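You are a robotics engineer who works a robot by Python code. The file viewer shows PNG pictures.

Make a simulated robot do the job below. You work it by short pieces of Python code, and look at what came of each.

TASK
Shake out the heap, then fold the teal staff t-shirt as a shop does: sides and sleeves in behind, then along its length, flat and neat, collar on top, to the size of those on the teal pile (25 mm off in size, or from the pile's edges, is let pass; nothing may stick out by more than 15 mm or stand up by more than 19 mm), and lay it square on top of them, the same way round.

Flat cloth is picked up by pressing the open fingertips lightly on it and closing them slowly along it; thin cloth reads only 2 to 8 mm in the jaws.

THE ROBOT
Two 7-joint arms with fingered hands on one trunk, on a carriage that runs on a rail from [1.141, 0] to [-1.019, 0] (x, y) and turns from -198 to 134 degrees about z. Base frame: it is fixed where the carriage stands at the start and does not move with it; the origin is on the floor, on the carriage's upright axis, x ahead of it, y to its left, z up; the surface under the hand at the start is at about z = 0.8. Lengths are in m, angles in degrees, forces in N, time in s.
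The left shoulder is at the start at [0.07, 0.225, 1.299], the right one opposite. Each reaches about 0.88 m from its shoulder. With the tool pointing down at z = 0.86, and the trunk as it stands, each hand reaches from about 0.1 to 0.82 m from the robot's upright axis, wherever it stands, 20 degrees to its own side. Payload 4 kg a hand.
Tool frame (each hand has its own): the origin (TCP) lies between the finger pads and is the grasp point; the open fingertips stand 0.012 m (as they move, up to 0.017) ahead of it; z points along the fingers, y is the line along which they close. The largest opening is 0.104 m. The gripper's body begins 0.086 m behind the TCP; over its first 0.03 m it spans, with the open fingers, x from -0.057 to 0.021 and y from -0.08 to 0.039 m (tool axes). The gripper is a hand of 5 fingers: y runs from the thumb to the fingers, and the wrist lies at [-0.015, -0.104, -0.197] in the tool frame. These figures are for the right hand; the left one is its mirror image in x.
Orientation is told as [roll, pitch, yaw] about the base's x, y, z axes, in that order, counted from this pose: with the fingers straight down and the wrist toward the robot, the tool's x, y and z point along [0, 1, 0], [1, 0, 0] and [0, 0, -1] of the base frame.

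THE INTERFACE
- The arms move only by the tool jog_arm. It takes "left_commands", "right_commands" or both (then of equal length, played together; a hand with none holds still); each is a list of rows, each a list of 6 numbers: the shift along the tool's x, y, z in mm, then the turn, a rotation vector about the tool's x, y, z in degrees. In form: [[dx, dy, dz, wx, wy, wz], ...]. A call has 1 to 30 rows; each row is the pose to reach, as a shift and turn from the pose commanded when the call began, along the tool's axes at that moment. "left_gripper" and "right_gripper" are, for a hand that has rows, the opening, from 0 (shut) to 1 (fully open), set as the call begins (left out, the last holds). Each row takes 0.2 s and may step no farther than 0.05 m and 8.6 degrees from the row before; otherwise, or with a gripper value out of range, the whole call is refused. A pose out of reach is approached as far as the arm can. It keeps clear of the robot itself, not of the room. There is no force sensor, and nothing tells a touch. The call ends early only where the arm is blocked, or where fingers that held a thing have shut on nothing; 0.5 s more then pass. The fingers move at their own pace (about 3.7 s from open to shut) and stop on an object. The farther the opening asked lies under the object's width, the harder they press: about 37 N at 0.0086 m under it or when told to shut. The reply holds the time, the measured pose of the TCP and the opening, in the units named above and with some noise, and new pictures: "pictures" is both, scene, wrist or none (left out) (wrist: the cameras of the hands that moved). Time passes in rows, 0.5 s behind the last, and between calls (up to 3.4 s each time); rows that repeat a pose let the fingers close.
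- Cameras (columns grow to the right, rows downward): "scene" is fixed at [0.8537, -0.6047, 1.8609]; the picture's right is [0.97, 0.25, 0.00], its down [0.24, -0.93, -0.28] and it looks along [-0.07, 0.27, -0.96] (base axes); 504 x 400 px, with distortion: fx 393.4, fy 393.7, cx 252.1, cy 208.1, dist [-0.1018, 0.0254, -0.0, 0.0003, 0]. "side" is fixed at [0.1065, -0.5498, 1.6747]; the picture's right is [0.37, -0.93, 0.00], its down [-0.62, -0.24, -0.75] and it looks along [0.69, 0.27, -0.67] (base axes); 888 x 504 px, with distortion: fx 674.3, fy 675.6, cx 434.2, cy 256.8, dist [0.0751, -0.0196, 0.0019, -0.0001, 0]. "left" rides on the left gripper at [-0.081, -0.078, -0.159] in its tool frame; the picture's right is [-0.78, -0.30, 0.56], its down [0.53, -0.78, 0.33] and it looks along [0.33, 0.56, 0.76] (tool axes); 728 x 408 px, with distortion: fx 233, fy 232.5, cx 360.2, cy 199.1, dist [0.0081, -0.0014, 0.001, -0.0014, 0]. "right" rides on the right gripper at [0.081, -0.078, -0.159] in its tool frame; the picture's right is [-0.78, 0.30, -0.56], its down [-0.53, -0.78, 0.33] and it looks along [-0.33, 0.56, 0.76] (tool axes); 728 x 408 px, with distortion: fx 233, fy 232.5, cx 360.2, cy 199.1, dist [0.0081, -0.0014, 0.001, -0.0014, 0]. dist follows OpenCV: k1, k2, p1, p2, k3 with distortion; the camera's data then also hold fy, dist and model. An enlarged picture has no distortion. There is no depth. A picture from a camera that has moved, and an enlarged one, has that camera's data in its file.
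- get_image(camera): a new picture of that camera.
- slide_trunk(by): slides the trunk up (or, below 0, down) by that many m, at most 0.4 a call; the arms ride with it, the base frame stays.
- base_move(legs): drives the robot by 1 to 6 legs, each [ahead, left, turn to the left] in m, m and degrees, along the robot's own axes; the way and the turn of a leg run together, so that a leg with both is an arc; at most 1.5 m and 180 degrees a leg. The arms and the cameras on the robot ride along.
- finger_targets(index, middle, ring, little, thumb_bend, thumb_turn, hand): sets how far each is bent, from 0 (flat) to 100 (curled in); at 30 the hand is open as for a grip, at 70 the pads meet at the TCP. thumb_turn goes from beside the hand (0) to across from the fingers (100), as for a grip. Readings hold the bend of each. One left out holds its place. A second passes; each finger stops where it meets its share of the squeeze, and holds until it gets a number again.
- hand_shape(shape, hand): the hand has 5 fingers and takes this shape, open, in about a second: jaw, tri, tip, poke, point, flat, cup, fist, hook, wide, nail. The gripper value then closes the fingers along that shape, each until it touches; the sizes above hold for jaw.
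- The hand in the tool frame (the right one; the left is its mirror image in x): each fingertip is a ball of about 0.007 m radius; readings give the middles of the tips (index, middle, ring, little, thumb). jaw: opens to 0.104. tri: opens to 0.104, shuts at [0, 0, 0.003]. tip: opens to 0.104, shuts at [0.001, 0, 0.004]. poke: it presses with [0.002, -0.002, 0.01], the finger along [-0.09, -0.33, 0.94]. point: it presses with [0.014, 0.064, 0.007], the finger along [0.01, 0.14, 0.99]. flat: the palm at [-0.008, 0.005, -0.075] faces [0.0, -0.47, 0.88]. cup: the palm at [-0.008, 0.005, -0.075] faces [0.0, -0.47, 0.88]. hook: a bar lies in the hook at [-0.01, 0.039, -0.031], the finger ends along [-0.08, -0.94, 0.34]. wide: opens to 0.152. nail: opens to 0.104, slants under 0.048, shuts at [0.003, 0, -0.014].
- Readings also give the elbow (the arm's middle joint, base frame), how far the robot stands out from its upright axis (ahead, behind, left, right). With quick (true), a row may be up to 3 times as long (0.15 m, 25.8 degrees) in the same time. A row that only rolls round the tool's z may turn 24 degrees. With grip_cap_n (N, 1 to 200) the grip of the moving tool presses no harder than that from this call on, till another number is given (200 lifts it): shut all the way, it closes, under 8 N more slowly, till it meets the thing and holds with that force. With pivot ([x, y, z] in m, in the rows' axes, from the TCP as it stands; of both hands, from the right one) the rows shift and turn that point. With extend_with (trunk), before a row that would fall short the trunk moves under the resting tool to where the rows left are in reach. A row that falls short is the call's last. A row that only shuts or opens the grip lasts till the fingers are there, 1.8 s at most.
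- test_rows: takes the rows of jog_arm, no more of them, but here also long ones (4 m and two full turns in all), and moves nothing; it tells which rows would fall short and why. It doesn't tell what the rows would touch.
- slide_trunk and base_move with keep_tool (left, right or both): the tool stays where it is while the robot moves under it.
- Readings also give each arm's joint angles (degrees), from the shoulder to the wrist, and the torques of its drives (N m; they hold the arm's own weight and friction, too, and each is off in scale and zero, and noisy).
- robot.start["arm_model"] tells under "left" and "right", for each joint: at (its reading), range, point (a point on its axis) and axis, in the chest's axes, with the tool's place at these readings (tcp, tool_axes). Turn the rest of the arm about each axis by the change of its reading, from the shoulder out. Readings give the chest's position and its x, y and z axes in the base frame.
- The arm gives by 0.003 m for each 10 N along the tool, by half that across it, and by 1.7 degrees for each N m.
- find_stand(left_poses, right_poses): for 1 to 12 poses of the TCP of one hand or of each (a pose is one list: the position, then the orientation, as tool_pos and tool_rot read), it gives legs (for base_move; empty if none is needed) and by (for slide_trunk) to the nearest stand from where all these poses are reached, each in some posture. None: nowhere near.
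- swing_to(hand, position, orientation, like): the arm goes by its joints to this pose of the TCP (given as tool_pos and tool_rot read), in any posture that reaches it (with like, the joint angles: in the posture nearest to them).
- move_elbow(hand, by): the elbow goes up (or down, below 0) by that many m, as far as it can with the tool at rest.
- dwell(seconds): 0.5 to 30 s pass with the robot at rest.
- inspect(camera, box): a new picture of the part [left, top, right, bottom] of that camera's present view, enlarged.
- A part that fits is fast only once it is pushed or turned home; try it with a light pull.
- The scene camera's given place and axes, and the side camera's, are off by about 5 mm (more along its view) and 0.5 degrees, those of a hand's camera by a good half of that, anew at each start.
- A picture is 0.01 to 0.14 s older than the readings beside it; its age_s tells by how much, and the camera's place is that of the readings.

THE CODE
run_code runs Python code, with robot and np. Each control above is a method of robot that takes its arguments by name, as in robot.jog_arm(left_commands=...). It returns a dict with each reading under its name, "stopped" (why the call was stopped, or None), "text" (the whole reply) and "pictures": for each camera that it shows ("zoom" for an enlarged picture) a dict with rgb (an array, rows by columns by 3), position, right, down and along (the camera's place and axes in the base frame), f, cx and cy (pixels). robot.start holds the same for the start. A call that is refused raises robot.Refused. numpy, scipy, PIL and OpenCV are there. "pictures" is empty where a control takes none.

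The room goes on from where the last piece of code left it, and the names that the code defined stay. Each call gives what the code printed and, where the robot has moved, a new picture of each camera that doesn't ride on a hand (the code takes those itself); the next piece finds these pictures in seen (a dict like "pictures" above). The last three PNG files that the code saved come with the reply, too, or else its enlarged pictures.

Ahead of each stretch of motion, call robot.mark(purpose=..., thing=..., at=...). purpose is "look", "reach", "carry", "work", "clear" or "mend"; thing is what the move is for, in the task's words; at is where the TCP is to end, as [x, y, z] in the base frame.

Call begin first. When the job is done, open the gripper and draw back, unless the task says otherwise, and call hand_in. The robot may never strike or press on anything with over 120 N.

Request:
begin()

```text
The code runs in /workdir/runs/start0.
t: 0.0
left_tool_pos: [0.4453, -0.0714, 1.0275]
left_tool_rot: [-0.2, 0.0, 0.1]
left_grip_width: 0.1038
left_shape: jaw
left_bend: [30.0, 30.0, 30.0, 30.0, 30.0, 97.0]
left_fingertips: [[-0.006, 0.0578, 0.0025], [0.0108, 0.0589, 0.0042], [0.0286, 0.0593, -0.0001], [0.0435, 0.0577, -0.0195], [-0.0001, -0.0586, 0.0014]]
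left_joint angles: [79.0, 9.0, -93.9, 113.1, 41.8, -98.0, 102.4]
left_joint torques: [15.6, -1.79, 5.83, -2.29, -0.78, -0.06, -0.3]
left_elbow: [0.402, 0.258, 1.234]
right_tool_pos: [0.3364, -0.447, 1.0188]
right_tool_rot: [0.0, 0.0, 0.0]
right_grip_width: 0.1037
right_shape: jaw
right_bend: [30.0, 30.0, 30.0, 30.0, 30.0, 97.0]
right_fingertips: [[0.0057, 0.0576, 0.0035], [-0.011, 0.0594, 0.0047], [-0.0287, 0.0582, -0.0007], [-0.043, 0.0573, -0.0192], [0.0002, -0.0591, 0.0016]]
right_joint angles: [-37.9, 42.4, 47.8, 133.3, 59.3, -75.9, 3.8]
right_joint torques: [0.0, 6.78, 3.65, 3.37, -0.14, 0.82, -0.02]
right_elbow: [-0.067, -0.465, 1.101]
trunk travel left (down, up): [-0.794, 0.146]
robot x, y, heading: [0.0006, 0.0006, -0.0]
stands out: [1.36, 1.24, 0.32, 0.54]
chest position: [0.0, -0.0, 1.2995]
chest axes: [[1.0, 0.0, 0.0], [0.0, 1.0, 0.0], [0.0, 0.0, 1.0]]
at 0 s; pictures: scene, side
```

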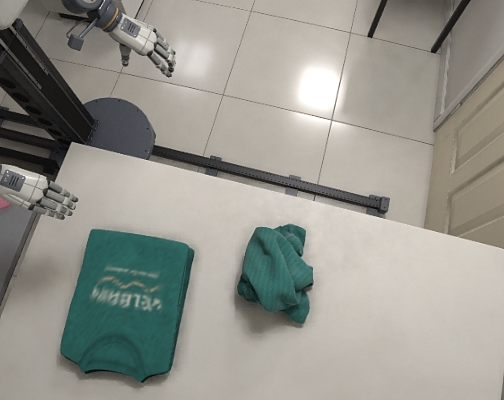

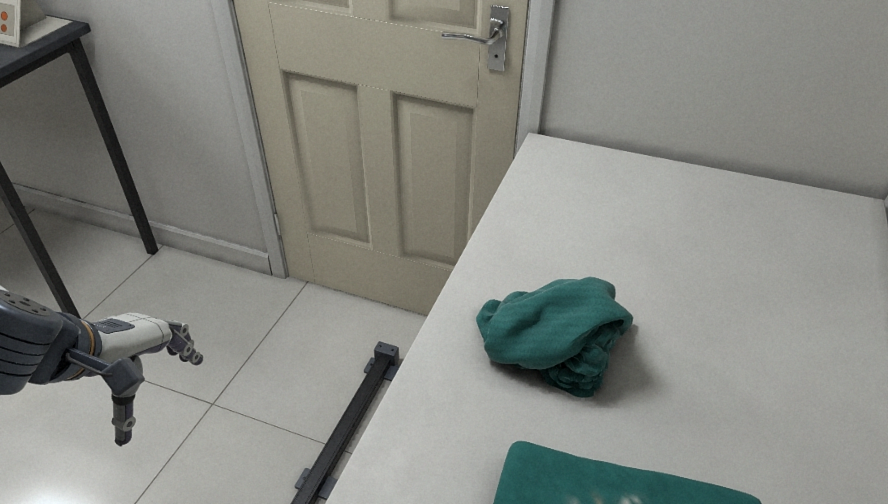

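```python
import numpy as np, cv2, json
from PIL import Image
print(robot.start.keys())
print(robot.start['arm_model'])
for k,v in robot.start['pictures'].items():
    print(k,{a:(b if a!='rgb' else b.shape) for a,b in v.items()})
r=robot.inspect(camera='scene',box=[30,200,230,400]); Image.fromarray(r['pictures']['zoom']['rgb']).save('a.png')
print({a:(b if a!='rgb' else b.shape) for a,b in r['pictures']['zoom'].items()})
r=robot.inspect(camera='scene',box=[210,205,340,335]); Image.fromarray(r['pictures']['zoom']['rgb']).save('b.png')
r=robot.inspect(camera='side',box=[450,250,670,420]); Image.fromarray(r['pictures']['zoom']['rgb']).save('c.png')
```

```text
dict_keys(['stopped', 'text', 't', 'left_tool_pos', 'left_tool_rot', 'left_grip_width', 'left_shape', 'left_bend', 'left_fingertips', 'left_joint angles', 'left_joint torques', 'left_elbow', 'right_tool_pos', 'right_tool_rot', 'right_grip_width', 'right_shape', 'right_bend', 'right_fingertips', 'right_joint angles', 'right_joint torques', 'right_elbow', 'trunk travel left (down, up)', 'robot x, y, heading', 'stands out', 'chest position', 'chest axes', 'pictures', 'arm_model'])
{'left': {'at': [79.01, 8.99, -93.86, 113.11, 41.81, -97.99, 102.44], 'range': [[-66.0, 170.0], [-23.0, 147.0], [-147.0, 147.0], [2.0, 144.0], [-164.0, 164.0], [-115.0, 115.0], [-172.0, 172.0]], 'point': [[0.07, 0.155, 0.0], [0.07, 0.225, 0.0], [0.1689, 0.2409, -0.0192], [0.4024, 0.2584, -0.0659], [0.3956, 0.1544, -0.0716], [0.3409, -0.0562, -0.0747], [0.3739, -0.0562, -0.1186]], 'axis': [[0.0, -1.0, 0.0], [0.1906, 0.0, 0.9817], [-0.9696, -0.1563, 0.1883], [-0.2005, 0.0665, -0.9774], [0.2516, 0.9677, 0.0142], [-0.7806, 0.2116, -0.588], [-0.6015, 0.001, 0.7989]], 'slides': [False, False, False, False, False, False, False], 'tcp': [0.4453, -0.0715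, -0.2719], 'tool_axes': [[-0.0026, 1.0, -0.0032], [1.0, 0.0026, -0.0004], [-0.0004, -0.0032, -1.0]]}, 'right': {'at': [-37.85, 42.41, 47.82, 133.3, 59.26, -75.86, 3.81], 'range': [[-66.0, 170.0], [-23.0, 147.0], [-147.0, 147.0], [2.0, 144.0], [-164.0, 164.0], [-115.0, 115.0], [-172.0, 172.0]], 'point': [[0.07, -0.155, 0.0], [0.07, -0.225, 0.0], [0.0238, -0.2938, -0.0595], [-0.0673, -0.4653, -0.1986], [0.0317, -0.476, -0.1677], [0.2319, -0.462, -0.0834], [0.265, -0.462, -0.1273]], 'axis': [[0.0, -1.0, 0.0], [-0.7896, 0.0, 0.6136], [-0.4531, -0.6744, -0.5831], [-0.3072, -0.4959, 0.8122], [0.9198, 0.0644, 0.3872], [0.0529, -0.9978, 0.0401], [0.6018, -0.0002, -0.7986]], 'slides': [False, False, False, False, False, False, False], 'tcp': [0.3363, -0.447, -0.2807], 'tool_axes': [[0.0001, 1.0, -0.0002], [1.0, -0.0001, 0.0], [0.0, -0.0002, -1.0]]}}
scene {'position': array([ 0.8537, -0.6047,  1.8609]), 'right': array([0.9678, 0.2518, 0.    ]), 'down': array([ 0.2415, -0.928 , -0.2836]), 'along': array([-0.0714,  0.2744, -0.9589]), 'f': 393.4, 'cx': 252.1, 'cy': 208.1, 'fy': 393.7, 'dist': array([-0.1018,  0.0254, -0.    ,  0.0003,  0.    ]), 'model': 'radial', 'age_s': 0.049, 'rgb': (400, 504, 3)}
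right {'position': array([ 0.2591, -0.3654,  1.1774]), 'right': array([ 0.2957, -0.7759,  0.5573]), 'down': array([-0.7767, -0.535 , -0.3325]), 'along': array([ 0.5561, -0.3344, -0.7608]), 'f': 233.0, 'cx': 360.2, 'cy': 199.1, 'fy': 232.5, 'dist': array([ 0.0081, -0.0014,  0.001 , -0.0014,  0.    ]), 'model': 'radial', 'age_s': 0.038, 'rgb': (408, 728, 3)}
left {'position': array([ 0.3674, -0.1514,  1.1878]), 'right': array([-0.2941, -0.7787, -0.5542]), 'down': array([-0.7782,  0.5318, -0.3341]), 'along': array([ 0.555 ,  0.3331, -0.7623]), 'f': 233.0, 'cx': 360.2, 'cy': 199.1, 'fy': 232.5, 'dist': array([ 0.0081, -0.0014,  0.001 , -0.0014,  0.    ]), 'model': 'radial', 'age_s': 0.025, 'rgb': (408, 728, 3)}
side {'position': array([ 0.1065, -0.5498,  1.6747]), 'right': array([ 0.3675, -0.93  ,  0.    ]), 'down': array([-0.6198, -0.245 , -0.7455]), 'along': array([ 0.6933,  0.274 , -0.6665]), 'f': 674.3, 'cx': 434.2, 'cy': 256.8, 'fy': 675.6, 'dist': array([ 0.0751, -0.0196,  0.0019, -0.0001,  0.    ]), 'model': 'radial', 'age_s': 0.049, 'rgb': (504, 888, 3)}
{'position': array([ 0.8537, -0.6047,  1.8609]), 'right': array([0.9678, 0.2518, 0.    ]), 'down': array([ 0.2415, -0.928 , -0.2836]), 'along': array([-0.0714,  0.2744, -0.9589]), 'f': 737.3, 'cx': 492.7, 'cy': 15.6, 'age_s': 0.049, 'rgb': (396, 504, 3)}
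at 0 s; pictures: a.png, b.png, c.png
```

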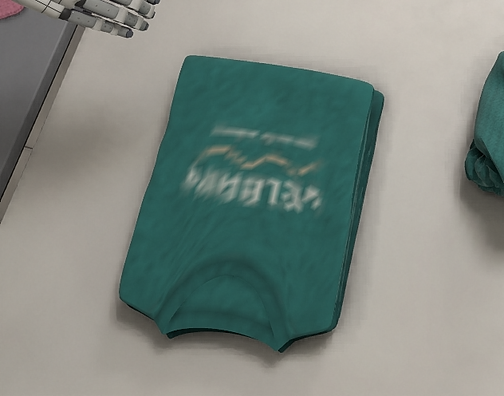

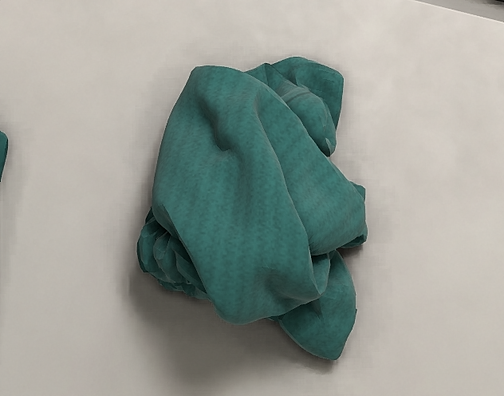

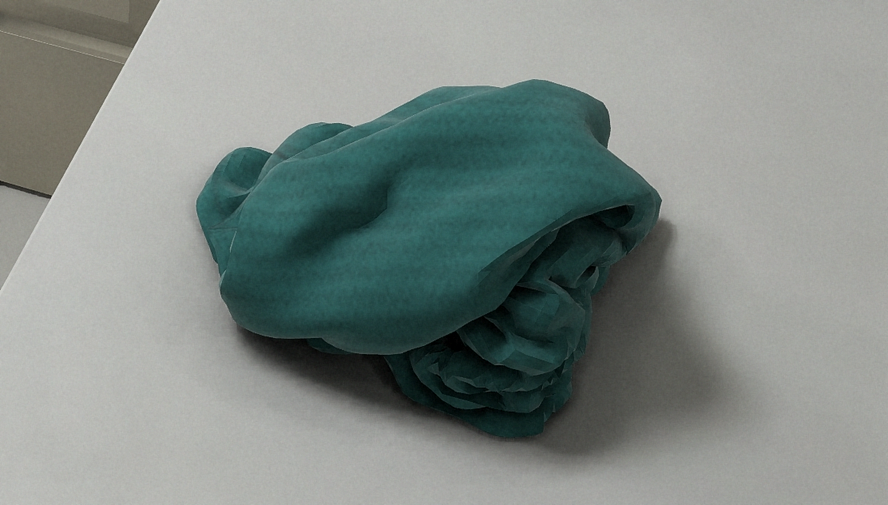

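```python
def cam_ray(c,u,v):
    K=np.array([[c['f'],0,c['cx']],[0,c.get('fy',c['f']),c['cy']],[0,0,1]])
    d=c.get('dist',None)
    if d is None: d=np.zeros(5)
    p=cv2.undistortPoints(np.array([[[u,v]]],float),K,np.array(d,float))[0,0]
    r=p[0]*np.array(c['right'])+p[1]*np.array(c['down'])+np.array(c['along'])
    return r/np.linalg.norm(r)
def bp(c,u,v,z=0.8):
    r=cam_ray(c,u,v);o=np.array(c['position']);return o+r*(z-o[2])/r[2]
def proj(c,P):
    P=np.atleast_2d(np.array(P,float))-np.array(c['position'])
    X=P@np.array(c['right']);Y=P@np.array(c['down']);Z=P@np.array(c['along'])
    x=X/Z;y=Y/Z
    d=c.get('dist',None)
    if d is not None:
        r2=x*x+y*y;k=1+d[0]*r2+d[1]*r2*r2+d[4]*r2**3
        x,y=x*k+2*d[2]*x*y+d[3]*(r2+2*x*x),y*k+d[2]*(r2+2*y*y)+2*d[3]*x*y
    return np.stack([c['f']*x+c['cx'],c.get('fy',c['f'])*y+c['cy']],-1)
def tri(obs):
    A=np.zeros((3,3));b=np.zeros(3)
    for c,u,v in obs:
        r=cam_ray(c,u,v);M=np.eye(3)-np.outer(r,r);A+=M;b+=M@np.array(c['position'])
    P=np.linalg.solve(A,b)
    err=[np.linalg.norm(np.cross(P-np.array(c['position']),cam_ray(c,u,v))) for c,u,v in obs]
    return P,err
S=robot.start['pictures']
sc=S['scene'];sd=S['side']
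for n,(u,v) in dict(t1=(72,142),t2=(503,247),t3=(0,310),p1=(91,229),p2=(187,243),p3=(169,372),p4=(60,352),h=(275,270)).items():
    print(n,bp(sc,u,v).round(3))
for n,(u,v) in dict(c1=(528,133),c2=(887,199),e=(325,503),p=(515,442),p2=(755,497)).items():
    print(n,bp(sd,u,v).round(3))
print(tri([(sc,189,245),(sd,515,442)]))
Image.fromarray(S['left']['rgb']).save('a.png');Image.fromarray(S['right']['rgb']).save('b.png')
```

```text
t1 [ 0.193 -0.236  0.8  ]
t2 [ 1.494 -0.233  0.8  ]
t3 [ 0.181 -0.755  0.8  ]
p1 [ 0.351 -0.475  0.8  ]
p2 [ 0.627 -0.443  0.8  ]
p3 [ 0.679 -0.777  0.8  ]
p4 [ 0.386 -0.809  0.8  ]
h [ 0.878 -0.454  0.8  ]
c1 [ 1.521 -0.237  0.8  ]
c2 [ 1.534 -1.003  0.8  ]
e [ 0.492 -0.237  0.8  ]
p [ 0.679 -0.452  0.8  ]
p2 [ 0.721 -0.78   0.8  ]
(array([ 0.64445336, -0.45651132,  0.85250264]), [np.float64(0.0017582556218097352), np.float64(0.0017582556218095624)])
at 0 s; pictures: a.png, b.png
```

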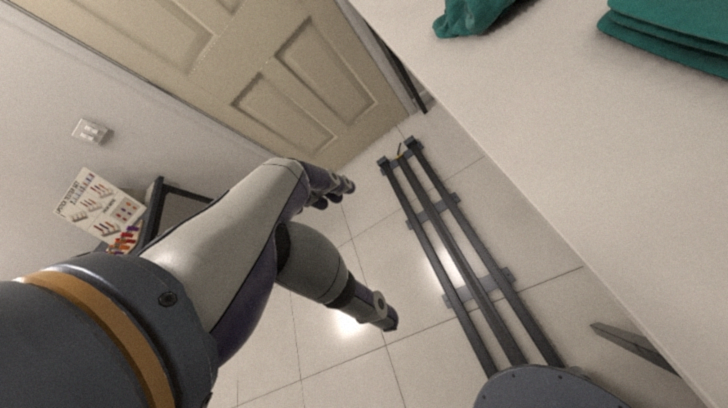

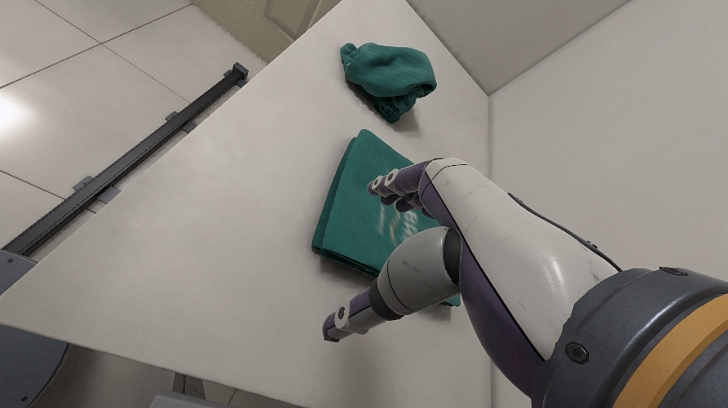

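```python
def zoom(cam,box,fn=None,gain=1.0):
    p=robot.inspect(camera=cam,box=[int(b) for b in box])['pictures']['zoom']
    if fn: Image.fromarray(np.clip(p['rgb']*gain,0,255).astype(np.uint8)).save(fn)
    return p
def ortho(pics,x0,x1,y0,y1,z=0.8,res=0.001):
    xs=np.arange(x0,x1,res);ys=np.arange(y1,y0,-res)
    X,Y=np.meshgrid(xs,ys);P=np.stack([X.ravel(),Y.ravel(),np.full(X.size,z)],-1)
    acc=np.zeros(X.shape+(3,));w=np.zeros(X.shape)
    for c in pics:
        uv=proj(c,P).reshape(X.shape+(2,)).astype(np.float32)
        h,wd=c['rgb'].shape[:2]
        im=cv2.remap(c['rgb'],uv[...,0],uv[...,1],cv2.INTER_CUBIC)
        m=np.clip(np.minimum(np.minimum(uv[...,0]-1,wd-2-uv[...,0]),np.minimum(uv[...,1]-1,h-2-uv[...,1])),0,30)*(c['f']/400)**2
        acc+=im*m[...,None];w+=m
    return (acc/np.maximum(w,1e-6)[...,None]).astype(np.uint8)
def grid(im,x0,x1,y0,y1,res=0.001,step=0.05):
    im=im.copy();ov=im.copy()
    for x in np.arange(np.ceil(x0/step)*step,x1,step):
        u=int(round((x-x0)/res));cv2.line(ov,(u,0),(u,im.shape[0]),(255,255,0),1)
    for y in np.arange(np.ceil(y0/step)*step,y1,step):
        v=int(round((y1-y)/res));cv2.line(ov,(0,v),(im.shape[1],v),(255,255,0),1)
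    im=cv2.addWeighted(im,0.8,ov,0.2,0)
    for x in np.arange(np.ceil(x0/step)*step,x1,step):
        u=int(round((x-x0)/res));cv2.putText(im,'%.2f'%x,(u-14,12),0,0.38,(255,0,0),1)
    for y in np.arange(np.ceil(y0/step)*step,y1,step):
        v=int(round((y1-y)/res));cv2.putText(im,'%.2f'%y,(0,v+4),0,0.38,(255,0,0),1)
    return im
def top(x0,x1,y0,y1,z=0.8,res=0.001,fn='top.png',gain=1.3,n=None,cam='scene',g=True,step=0.05):
    c=S[cam];H,W=c['rgb'].shape[:2]
    uv=proj(c,[[x,y,z] for x in np.linspace(x0,x1,5) for y in np.linspace(y0,y1,5)])
    l,t=np.maximum(uv.min(0),0);r_,b=np.minimum(uv.max(0),[W,H])
    nx=n or max(1,int(np.ceil((r_-l)/110)));ny=n or max(1,int(np.ceil((b-t)/88)))
    pics=[]
    for i in range(nx):
        for j in range(ny):
            bx=[max(0,l+(r_-l)*i/nx-6),max(0,t+(b-t)*j/ny-6),min(W,l+(r_-l)*(i+1)/nx+6),min(H,t+(b-t)*(j+1)/ny+6)]
            pics.append(zoom(cam,bx))
    im=ortho(pics,x0,x1,y0,y1,z,res)
    im2=np.clip(im*gain,0,255).astype(np.uint8)
    if fn: Image.fromarray(grid(im2,x0,x1,y0,y1,res,step) if g else im2).save(fn)
    return im
im=top(0.72,1.04,-0.64,-0.3,z=0.85,res=0.0004,fn='a.png',gain=1.6)
im=top(0.3,0.76,-0.88,-0.4,z=0.85,res=0.0005,fn='b.png',gain=1.5)
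p=zoom('right',[325,25,455,135],'c.png',1.6)
```

```text
at 0 s; pictures: a.png, b.png, c.png
```

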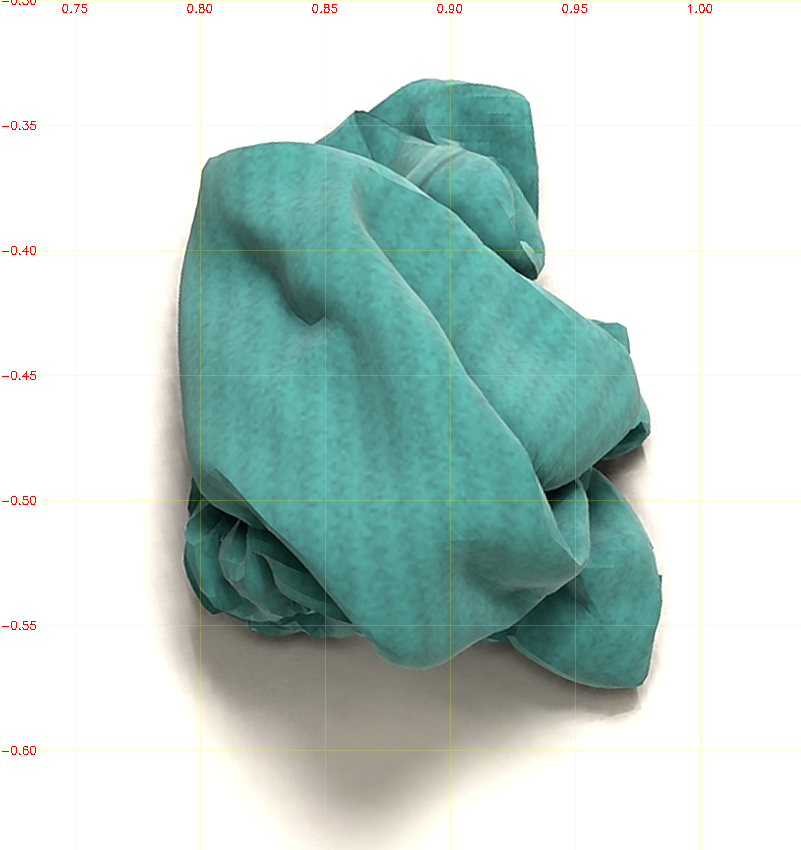

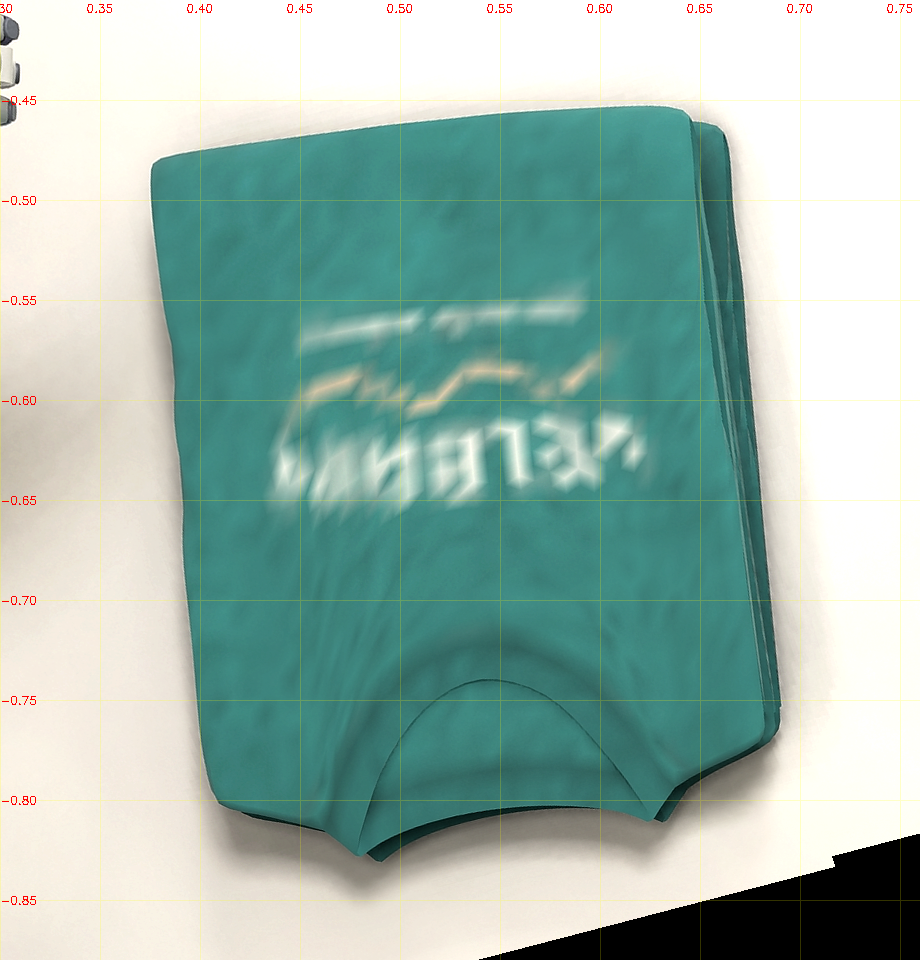

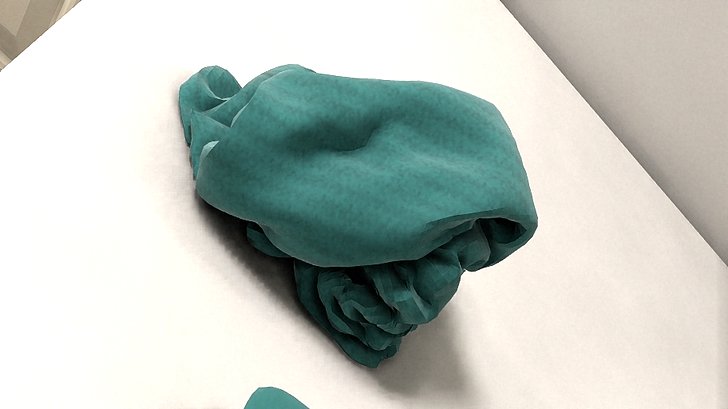

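```python
p1=zoom('scene',[255,215,325,270],'a.png',1.7)
p2=zoom('side',[520,305,645,405],'b.png',2.2)
p3=zoom('left',[415,0,545,60],'c.png',2.0)
R_=S['right'];L_=S['left']
print('corner far-x near',tri([(sd,528,133),(R_,343,0)]))
print('corner near',tri([(sc,72,142),(R_,0,295)]))
print('corner far',tri([(sd,887,199),(R_,489,96)]))
print('wall-floor',bp(sd,275,277,0),bp(sd,160,250,0),bp(sd,425,316,0),bp(sc,434,128,0))
for uv in [(0,400),(252,400),(504,400),(504,0),(0,0)]: print('scene',uv,bp(sc,*uv).round(2))
for uv in [(0,504),(888,504),(888,250),(888,0)]: print('side',uv,bp(sd,*uv).round(2))
```

```text
corner far-x near (array([ 2.40982265, -0.0422433 ,  0.24955919]), [np.float64(0.0024469028162083287), np.float64(0.002446902816208292)])
corner near (array([ 0.21996871, -0.24881843,  0.84490184]), [np.float64(0.003035628629651275), np.float64(0.0030356286296513517)])
corner far (array([ 1.51800497, -0.99306136,  0.81329431]), [np.float64(0.005105750978071508), np.float64(0.00510575097807145)])
wall-floor [1.537778   0.63057186 0.        ] [1.50944301 1.10318484 0.        ] [1.55757064 0.05721171 0.        ] [1.55110499 0.61046506 0.        ]
scene (0, 400) [ 0.27 -0.97  0.8 ]
scene (252, 400) [ 0.9  -0.79  0.8 ]
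scene (504, 400) [ 1.54 -0.64  0.8 ]
scene (504, 0) [1.46 0.68 0.8 ]
scene (0, 0) [-0.3   0.23  0.8 ]
side (0, 504) [0.34 0.17 0.8 ]
side (888, 504) [ 0.78 -0.94  0.8 ]
side (888, 250) [ 1.36 -0.99  0.8 ]
side (888, 0) [ 2.7  -1.09  0.8 ]
at 0 s; pictures: a.png, b.png, c.png
```

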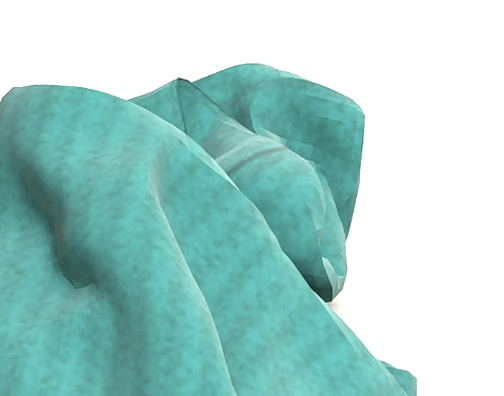

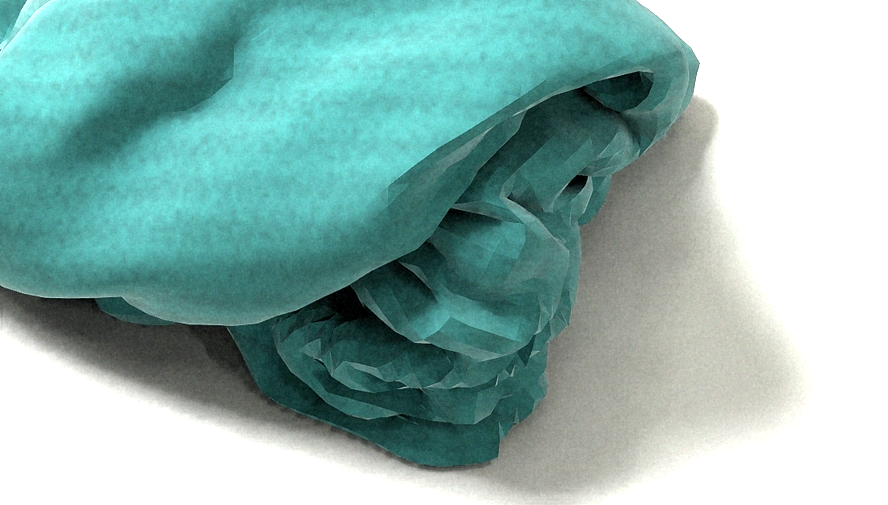

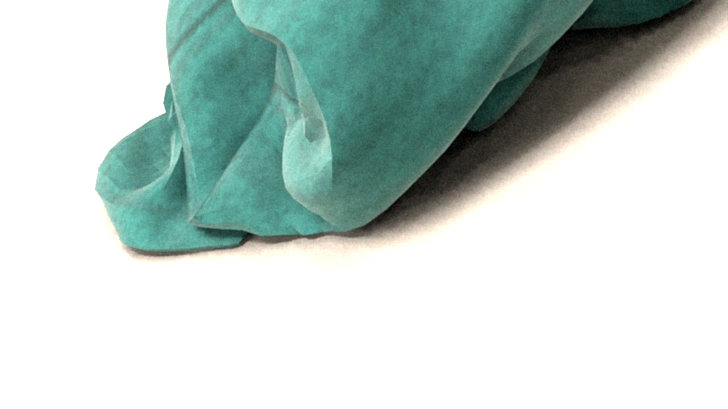

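```python
from scipy.spatial.transform import Rotation as Ro, Slerp
from scipy.optimize import least_squares
print(tri([(p1,180,78),(p3,190,222)]))
print(tri([(p1,262,151),(p3,172,50)]))
print(tri([(p1,250,65),(p3,125,245)]))
R0=np.array([[0,1,0],[1,0,0],[0,0,-1.]]).T
def Rm(rpy): return Ro.from_euler('xyz',rpy,degrees=True).as_matrix()@R0
def rpy(R): return Ro.from_matrix(R@R0.T).as_euler('xyz',degrees=True)
AM=robot.start['arm_model']
def fk(h,q):
    m=AM[h];R=np.eye(3);t=np.zeros(3);pts=[]
    for i in range(7):
        p=np.array(m['point'][i]);a=np.array(m['axis'][i]);a=a/np.linalg.norm(a)
        pts.append(R@p+t)
        Ri=Ro.from_rotvec(a*np.radians(q[i]-m['at'][i])).as_matrix()
        t=R@(p-Ri@p)+t;R=R@Ri
    return R@np.array(m['tcp'])+t,R@np.array(m['tool_axes']).T,np.array(pts)
def chest(x,hd,z): return np.array([x,0,z]),Ro.from_euler('z',hd,degrees=True).as_matrix()
def ik(h,P,R,ch,q0,w=0.0005):
    c,C=ch;Pl=C.T@(np.array(P)-c);Rl=C.T@R;rg=np.array(AM[h]['range'])
    q0=np.clip(q0,rg[:,0]+2.1,rg[:,1]-2.1)
    def f(q):
        p,r,_=fk(h,q)
        return np.r_[(p-Pl)*10,Ro.from_matrix(r@Rl.T).as_rotvec()*2,w*(q-q0)*0.2]
    s=least_squares(f,q0,bounds=(rg[:,0]+2,rg[:,1]-2),max_nfev=60)
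    p,r,pts=fk(h,s.x)
    return s.x,np.linalg.norm(p-Pl),np.degrees(np.linalg.norm(Ro.from_matrix(r@Rl.T).as_rotvec())),(C@pts.T).T+c
last=robot.start
CMD={}
def sync(r,hands=('left','right')):
    global last;last=r
    for h in hands: CMD[h]=(np.array(r[h+'_tool_pos'],float),Rm(r[h+'_tool_rot']))
sync(last)
def show(r):
    print('t',r['t'],'stopped',r['stopped'],'base',r['robot x, y, heading'],'chest z',r['chest position'][2])
    for h in ('left','right'):
        print(' ',h,r[h+'_tool_pos'],r[h+'_tool_rot'],'w',r[h+'_grip_width'],'elb',r[h+'_elbow'],'q',r[h+'_joint angles'])
def torows(h,poses):
    p0,Rc=CMD[h]
    return [[float(v) for v in np.r_[Rc.T@(np.array(p)-p0)*1000,np.degrees(Ro.from_matrix(Rc.T@R).as_rotvec())]] for p,R in poses]
from scipy.interpolate import PchipInterpolator
def plan(wps,v=0.04,w=7.0,n=None,ease=True):
    # wps: {hand:[(p,R),...]} same count for each hand; one flowing path through them
    hs=list(wps);W={h:[CMD[h]]+[(np.array(p,float),R) for p,R in wps[h]] for h in hs}
    K=len(W[hs[0]]);vs=np.broadcast_to(v,(K-1,))
    d=[max(max(np.linalg.norm(W[h][k+1][0]-W[h][k][0])/vs[k],np.degrees(Ro.from_matrix(W[h][k][1].T@W[h][k+1][1]).magnitude())/w) for h in hs)+1e-3 for k in range(K-1)]
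    T=np.r_[0,np.cumsum(d)]
    N=n or int(np.ceil(T[-1]+(1.5 if ease else 0)))
    while True:
        sp=np.ones(N)
        if ease and N>=4: sp[0]=0.45;sp[-1]=0.4;sp[1]=0.85;sp[-2]=0.8
        s=np.minimum(np.cumsum(sp)/sp.sum()*T[-1],T[-1]);out={};ok=True
        for h in hs:
            Pp=np.array([a[0] for a in W[h]])
            P=PchipInterpolator(T,Pp)(s) if K>2 else Pp[0]+np.outer(s/T[-1],Pp[1]-Pp[0])
            Rs=Slerp(T,Ro.from_matrix([a[1] for a in W[h]]))(s).as_matrix()
            out[h]=list(zip(P,Rs))
            seq=[CMD[h]]+out[h]
            for a,b in zip(seq,seq[1:]):
                if np.linalg.norm(a[0]-b[0])>0.049 or np.degrees(Ro.from_matrix(a[1].T@b[1]).magnitude())>8.3: ok=False
        if ok: return out
        N+=1
def play(tr,grip={},pictures=None,verbose=True,**kw):
    global last
    N=len(next(iter(tr.values())));k=int(np.ceil(N/30));b=[round(N*i/k) for i in range(k+1)]
    for i in range(k):
        a={h+'_commands':torows(h,tr[h][b[i]:b[i+1]]) for h in tr}
        if i==0: a.update({h+'_gripper':float(g) for h,g in grip.items()})
        if pictures and i==k-1: a['pictures']=pictures
        r=robot.jog_arm(**a,**kw);last=r
        for h in tr: CMD[h]=tr[h][b[i+1]-1]
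        bad=[h for h in tr if np.linalg.norm(np.array(r[h+'_tool_pos'])-CMD[h][0])>0.012]
        if r['stopped'] or bad:
            print('!!',bad,r['text'][:600]);sync(r,list(tr));show(r);return r
    if verbose: show(r)
    return r
def go(wps,grip={},v=0.04,w=7.0,n=None,ease=True,**kw): return play(plan(wps,v,w,n,ease),grip,**kw)
def test(tr):
    N=len(next(iter(tr.values())));idx=np.unique(np.linspace(0,N-1,min(N,30)).round().astype(int))
    r=robot.test_rows(**{h+'_commands':torows(h,[tr[h][i] for i in idx]) for h in tr});print(r['text']);return r
for h in ('left','right'):
    print(h,fk(h,np.zeros(7))[0].round(3),fk(h,np.zeros(7))[2].round(3).tolist(),fk(h,np.zeros(7))[1].round(2).tolist())
import inspect as _i
print([m for m in dir(robot) if not m.startswith('_')])
```

```text
(array([ 0.86605966, -0.32941152,  0.81627114]), [np.float64(0.006774354280391891), np.float64(0.006774354280391946)])
(array([ 0.90236098, -0.35547865,  0.85165423]), [np.float64(0.009239658009554893), np.float64(0.009239658009554808)])
(array([ 0.89154545, -0.31408791,  0.80844846]), [np.float64(0.008254789523473633), np.float64(0.00825478952347355)])
left [ 0.035  0.21  -0.88 ] [[0.07, 0.155, 0.0], [0.07, 0.225, 0.0], [0.07, 0.225, -0.102], [0.09, 0.225, -0.34], [0.07, 0.225, -0.442], [0.07, 0.225, -0.66], [0.07, 0.225, -0.715]] [[-0.0, 0.8, -0.6], [1.0, 0.0, 0.0], [0.0, -0.6, -0.8]]
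right [ 0.035 -0.21  -0.88 ] [[0.07, -0.155, 0.0], [0.07, -0.225, 0.0], [0.07, -0.225, -0.102], [0.09, -0.225, -0.34], [0.07, -0.225, -0.442], [0.07, -0.225, -0.66], [0.07, -0.225, -0.715]] [[-0.0, 0.8, -0.6], [1.0, 0.0, -0.0], [0.0, -0.6, -0.8]]
['Refused', 'start']
at 0 s; pictures: none, as the robot has not moved
```

```python
for z in (0.9,0.93,0.96): print(z,bp(sd,592,277,z).round(3),bp(sd,632,318,z).round(3))
robot.mark(purpose='reach',thing='teal t-shirt heap',at=[0.90,-0.36,0.85])
r=robot.base_move(legs=[[0,0,-90],[0,1.05,0]]);sync(r);show(r);print(r['text'])
```

```text
0.9 [ 0.962 -0.494  0.9  ] [ 0.893 -0.57   0.9  ]
0.93 [ 0.929 -0.496  0.93 ] [ 0.863 -0.569  0.93 ]
0.96 [ 0.896 -0.498  0.96 ] [ 0.832 -0.568  0.96 ]
t 9.7 stopped None base [1.0355, 0.0002, -89.8] chest z 1.2995
  left [0.966, -0.4465, 1.0274] [-0.2, 0.0, -89.7] w 0.1038 elb [1.296, -0.402, 1.234] q [79.0, 9.0, -93.9, 113.1, 41.8, -98.0, 102.4]
  right [0.5903, -0.3384, 1.0188] [0.0, 0.0, -89.9] w 0.1037 elb [0.571, 0.066, 1.101] q [-37.9, 42.4, 47.8, 133.3, 59.3, -75.9, 3.8]
t: 9.7
left_tool_pos: [0.966, -0.4465, 1.0274]
left_tool_rot: [-0.2, 0.0, -89.7]
left_grip_width: 0.1038
left_shape: jaw
left_bend: [30.0, 30.0, 30.0, 30.0, 30.0, 97.0]
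left_fingertips: [[-0.006, 0.0578, 0.0025], [0.0108, 0.0589, 0.0042], [0.0286, 0.0593, -0.0001], [0.0435, 0.0577, -0.0195], [-0.0001, -0.0586, 0.0014]]
left_joint angles: [79.0, 9.0, -93.9, 113.1, 41.8, -98.0, 102.4]
left_joint torques: [15.59, -1.63, 5.78, -2.31, -0.77, 0.01, -0.32]
left_elbow: [1.296, -0.402, 1.234]
right_tool_pos: [0.5903, -0.3384, 1.0188]
right_tool_rot: [0.0, 0.0, -89.9]
right_grip_width: 0.1037
right_shape: jaw
right_bend: [30.0, 30.0, 30.0, 30.0, 30.0, 97.0]
right_fingertips: [[0.0057, 0.0576, 0.0035], [-0.011, 0.0594, 0.0047], [-0.0287, 0.0582, -0.0007], [-0.043, 0.0573, -0.0192], [0.0002, -0.0591, 0.0016]]
right_joint angles: [-37.9, 42.4, 47.8, 133.3, 59.3, -75.9, 3.8]
right_joint torques: [0.08, 6.48, 3.56, 3.42, -0.17, 0.76, -0.02]
right_elbow: [0.571, 0.066, 1.101]
trunk travel left (down, up): [-0.794, 0.146]
robot x, y, heading: [1.0355, 0.0002, -89.8]
stands out: [0.52, 0.23, 0.32, 2.28]
chest position: [1.0366, -0.0012, 1.2995]
chest axes: [[0.0023, -1.0, -0.0005], [1.0, 0.0023, -0.0003], [0.0003, -0.0005, 1.0]]
at 10 s; pictures: scene, side
```

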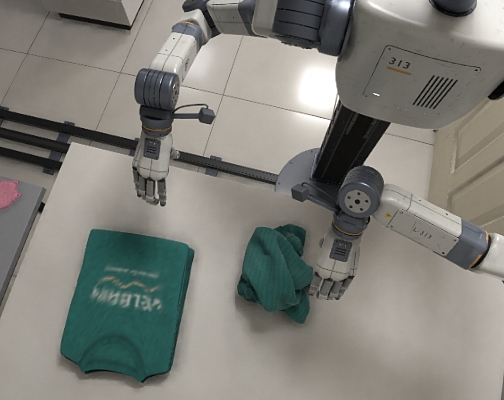

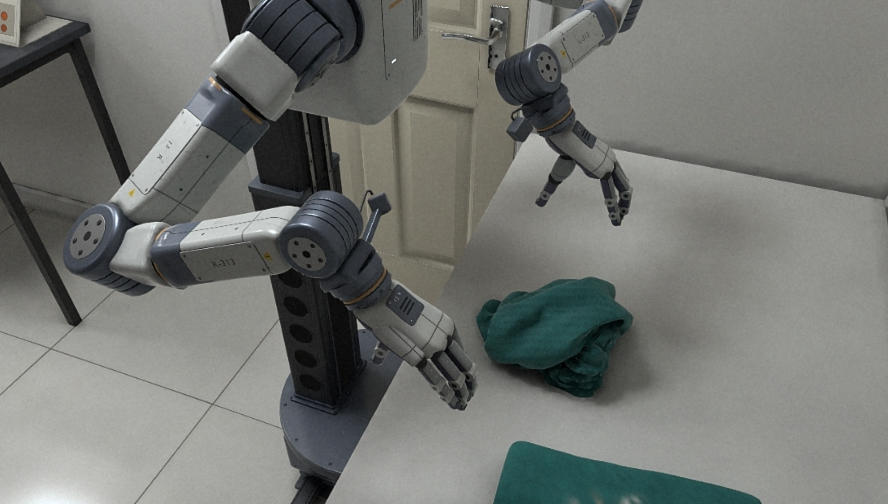

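```python
def img(cam,fn=None,gain=1.0):
    p=robot.get_image(camera=cam)['pictures'][cam]
    if fn: Image.fromarray(np.clip(p['rgb']*gain,0,255).astype(np.uint8)).save(fn)
    return p
L1=img('left','a.png',1.3);R1=img('right','b.png',1.3)
uv=proj(L1,[0.89,-0.42,0.85])[0];print(uv)
zl=zoom('left',[max(0,uv[0]-130),max(0,uv[1]-110),min(728,uv[0]+130),min(408,uv[1]+110)],'c.png',1.7)
```

```text
[496.62561203 259.50300744]
at 10 s; pictures: a.png, b.png, c.png
```

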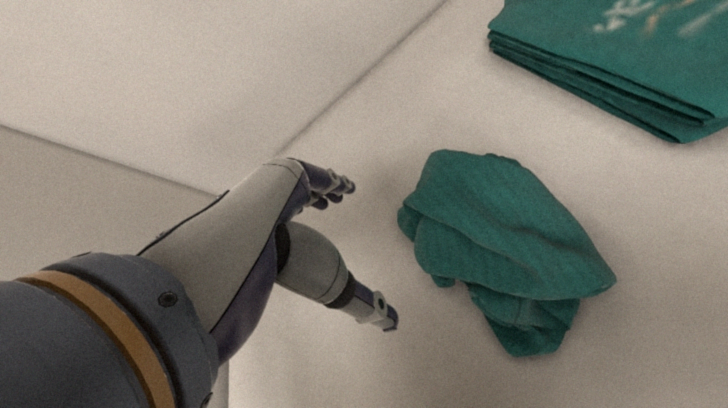

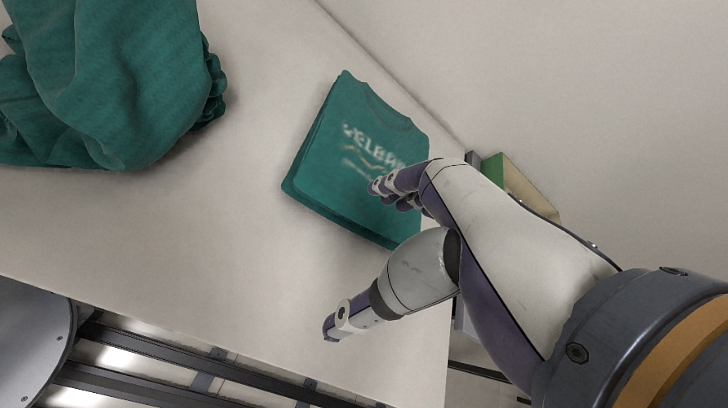

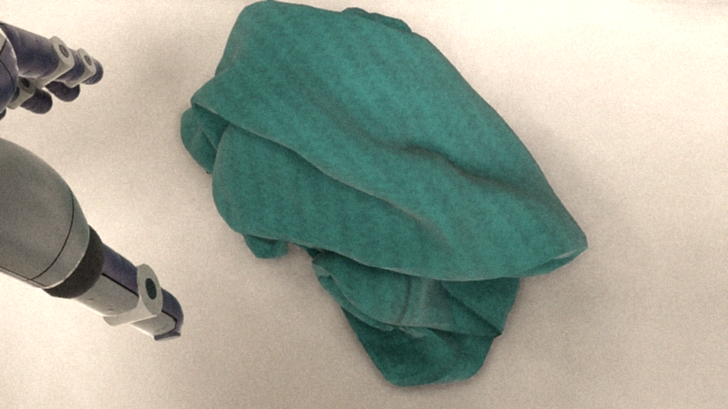

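```python
z1=zoom('left',[455,270,595,365],'a.png',2.2)
z2=zoom('left',[385,190,475,295],'b.png',2.2)
z3=zoom('right',[0,20,150,180],'c.png',2.2)
```

```text
at 10 s; pictures: a.png, b.png, c.png
```

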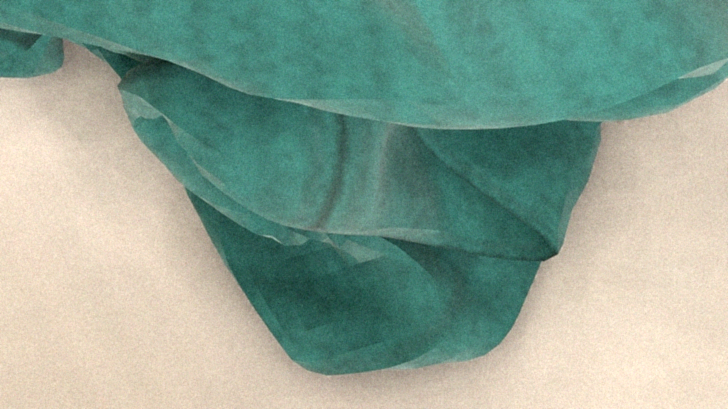

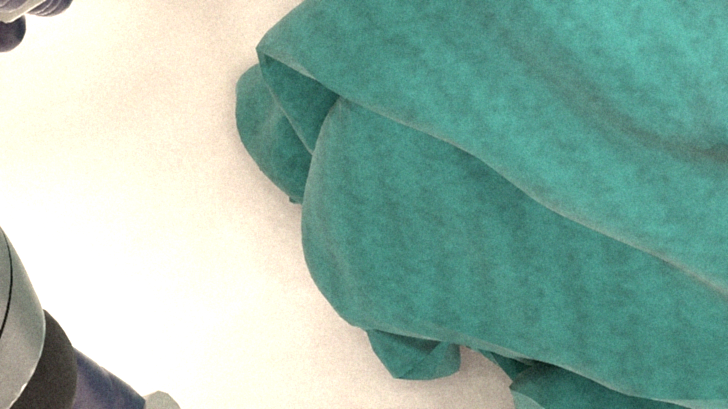

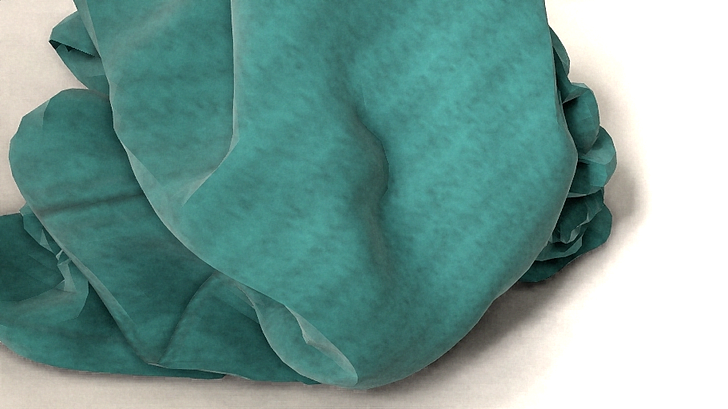

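```python
zR=zoom('right',[270,60,440,255],'a.png',1.8)
zL=zoom('left',[475,0,728,150],'b.png',1.8)
zS=zoom('scene',[50,220,205,392],'c.png',1.6)
```

```text
at 10 s; pictures: a.png, b.png, c.png
```

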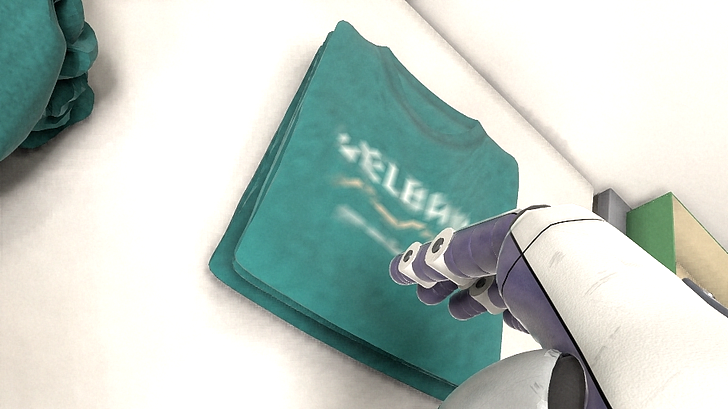

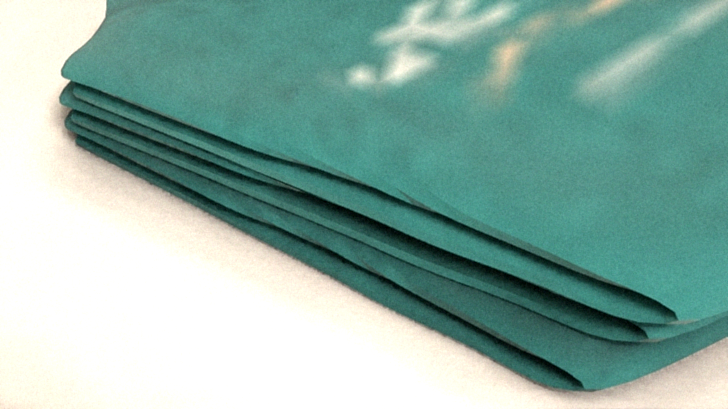

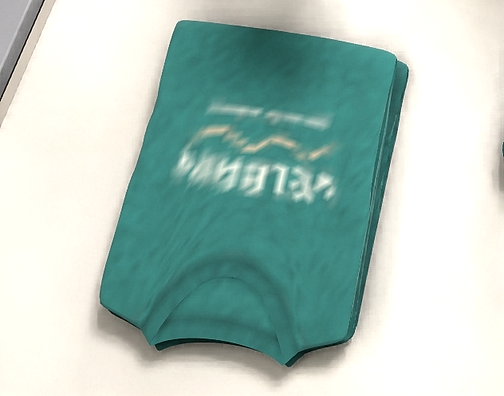

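```python
def adj(c,p):
    # p: rotvec(deg, camera axes) + shift (m, camera axes)
    B=np.stack([c['right'],c['down'],c['along']],1);B2=B@Ro.from_rotvec(np.radians(p[:3])).as_matrix()
    d=dict(c);d['right'],d['down'],d['along']=B2.T;d['position']=np.array(c['position'])+B@p[3:];return d
def edgepts(c,seg,n=12,half=5):
    g=cv2.GaussianBlur(c['rgb'].astype(np.float32),(0,0),0.7).sum(2);a,b=np.array(seg[0],float),np.array(seg[1],float)
    t=(b-a)/np.linalg.norm(b-a);nn=np.array([-t[1],t[0]]);out=[]
    for s in np.linspace(0,1,n):
        p=a+s*(b-a);k=np.arange(-half,half+.01,.25)
        pr=np.mean([cv2.remap(g,(p[0]+k*nn[0]+j*t[0]).astype(np.float32)[None],(p[1]+k*nn[1]+j*t[1]).astype(np.float32)[None],cv2.INTER_LINEAR)[0] for j in (-2,-1,0,1,2)],0)
        d=np.abs(np.gradient(pr));out.append(p+nn*k[np.argmax(np.convolve(d,np.ones(5),'same'))])
    return out
PT={'ct+':[('scene',zS,287,364),('right',zR,388,47)],'ct-':[('scene',zS,153,346),('right',zR,480,122)],
'sh+':[('scene',zS,347,338),('right',zR,342,20),('left',zL,62,74)],'sh-':[('scene',zS,101,303),('right',zR,517,163)],
'V':[('scene',zS,328,192),('left',zL,360,75),('right',zR,343,141)],
'n+':[('scene',zS,395,55),('right',zR,234,262),('left',zL,677,315),('side',sd,515,442)],
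'tip':[('scene',p1,180,78),('left',z1,555,257),('right',z3,160,363),('left',p3,190,222)],
'gro':[('scene',p1,287,148),('left',z1,322,228),('right',z3,37,214),('left',p3,170,52)],
'far':[('side',sd,887,199),('right',R_,489,96)]}
ED=[('scene',sc,edgepts(sc,[(80,144),(495,245)])),('side',sd,edgepts(sd,[(522,144),(328,498)])),('right',R_,edgepts(R_,[(5,292),(335,6)])),('left',L_,edgepts(L_,[(362,12),(715,398)])),('right',R1,edgepts(R1,[(5,276),(335,391)]))]
names=list(PT);cams=['scene','side','left','right']
X0=np.array([tri([o[1:] for o in PT[n]])[0] for n in names])
def res(x):
    cp={c:x[6*i:6*i+6] for i,c in enumerate(cams)};P=x[24:-3].reshape(-1,3);zt,ye,sl=x[-3:];o=[]
    for c in cams:
        s=(0.4,0.005) if c in('scene','side') else (0.25,0.003)
        o+=list(cp[c][:3]/s[0])+list(cp[c][3:]/s[1])
    for n,Pn in zip(names,P):
        for cn,c,u,v in PT[n]:
            c2=adj(c,cp[cn]);o+=list(np.cross(Pn-c2['position'],cam_ray(c2,u,v))/(0.002 if n!='far' else 0.005))
    for cn,c,pts in ED:
        c2=adj(c,cp[cn])
        for u,v in pts:
            q=bp(c2,u,v,zt);o.append((q[1]-ye-sl*(q[0]-0.85))/0.004)
    o.append((P[-1,2]-zt)/0.002)
    return np.array(o)
s=least_squares(res,np.r_[np.zeros(24),X0.ravel(),0.8,-0.236,0],x_scale='jac',loss='soft_l1')
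CP={c:s.x[6*i:6*i+6] for i,c in enumerate(cams)}
for c in cams: print(c,CP[c].round(4))
for n,P in zip(names,s.x[24:-3].reshape(-1,3)): print(n,P.round(4))
print(s.x[-3:],s.cost,np.abs(s.fun).max())
J=s.jac;print(np.sqrt(np.diag(np.linalg.inv(J.T@J)))[-3:])
```

```text
scene [ 0.1485  0.1841 -0.0219  0.0002 -0.0033 -0.0019]
side [ 0.0691 -0.1929  0.0266 -0.0033 -0.0006  0.0009]
left [ 0.2026  0.1565  0.1918  0.0014  0.0008 -0.0025]
right [ 0.0215 -0.2857 -0.1778 -0.0005 -0.0019  0.003 ]
ct+ [ 0.6281 -0.8043  0.8431]
ct- [ 0.4788 -0.8243  0.8407]
sh+ [ 0.685  -0.7604  0.8557]
sh- [ 0.4126 -0.7954  0.8513]
V [ 0.6195 -0.6201  0.8543]
n+ [ 0.6456 -0.4504  0.8497]
tip [ 0.866  -0.3291  0.819 ]
gro [ 0.9091 -0.3526  0.8511]
far [ 1.5331 -0.9902  0.8026]
[ 0.80257415 -0.22896314  0.00110071] 11.897764959138826 1.5565693381811285
[0.005994   0.00238617 0.00359894]
at 10 s; pictures: none, as the robot has not moved
```

```python
_bp,_proj=bp,proj
for k in ('scene','side'): S[k+'_raw']=S[k]
def cal(c,name): 
    d=adj(c,CP[name]);return d
def img(cam,fn=None,gain=1.0):
    p=robot.get_image(camera=cam)['pictures'][cam]
    if fn: Image.fromarray(np.clip(p['rgb']*gain,0,255).astype(np.uint8)).save(fn)
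    return cal(p,cam)
def zoom(cam,box,fn=None,gain=1.0):
    p=robot.inspect(camera=cam,box=[int(b) for b in box])['pictures']['zoom']
    if fn: Image.fromarray(np.clip(p['rgb']*gain,0,255).astype(np.uint8)).save(fn)
    return cal(p,cam)
S['scene']=cal(S['scene_raw'],'scene');S['side']=cal(S['side_raw'],'side')
def marks(c,pts,fn,gain=1.4):
    im=np.clip(c['rgb']*gain,0,255).astype(np.uint8).copy()
    for u,v in proj(c,pts): cv2.drawMarker(im,(int(round(u)),int(round(v))),(255,0,0),cv2.MARKER_CROSS,9,1)
    Image.fromarray(im).save(fn)
Rg=Rm([0,0,-120]);G=np.array([0.919,-0.361,0.836])
tr=plan({'left':[(G+[0.005,0,0.11],Rm([0,0,-117])),(G+[0,0,0.07],Rg)]})
test(tr)
robot.mark(purpose='reach',thing='shoulder of the teal t-shirt',at=G.tolist())
r=play(tr,{'left':0.6})
c=img('left');marks(c,[G,G+[0,0,0.015]],'a.png')
c=zoom('right',[0,0,200,200]);marks(c,[G,G+[0,0,0.015]],'b.png')
```

```text
every row is in reach
left fingertips at the last pose, as now bent (base frame): [[0.885, -0.408, 0.903], [0.899, -0.417, 0.902], [0.913, -0.426, 0.906], [0.928, -0.431, 0.925], [0.948, -0.309, 0.904]]
t 11.4 stopped None base [1.0355, 0.0002, -89.8] chest z 1.2991
  left [0.9189, -0.3603, 0.9059] [0.3, 0.2, -120.1] w 0.0623 elb [1.274, -0.389, 1.18] q [70.8, 5.1, -111.2, 112.9, 25.1, -77.0, 92.6]
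  right [0.5901, -0.338, 1.0189] [0.0, 0.0, -89.9] w 0.1037 elb [0.571, 0.065, 1.101] q [-37.8, 42.5, 47.9, 133.3, 59.3, -75.9, 3.9]
at 11 s; pictures: scene, side, a.png, b.png
```

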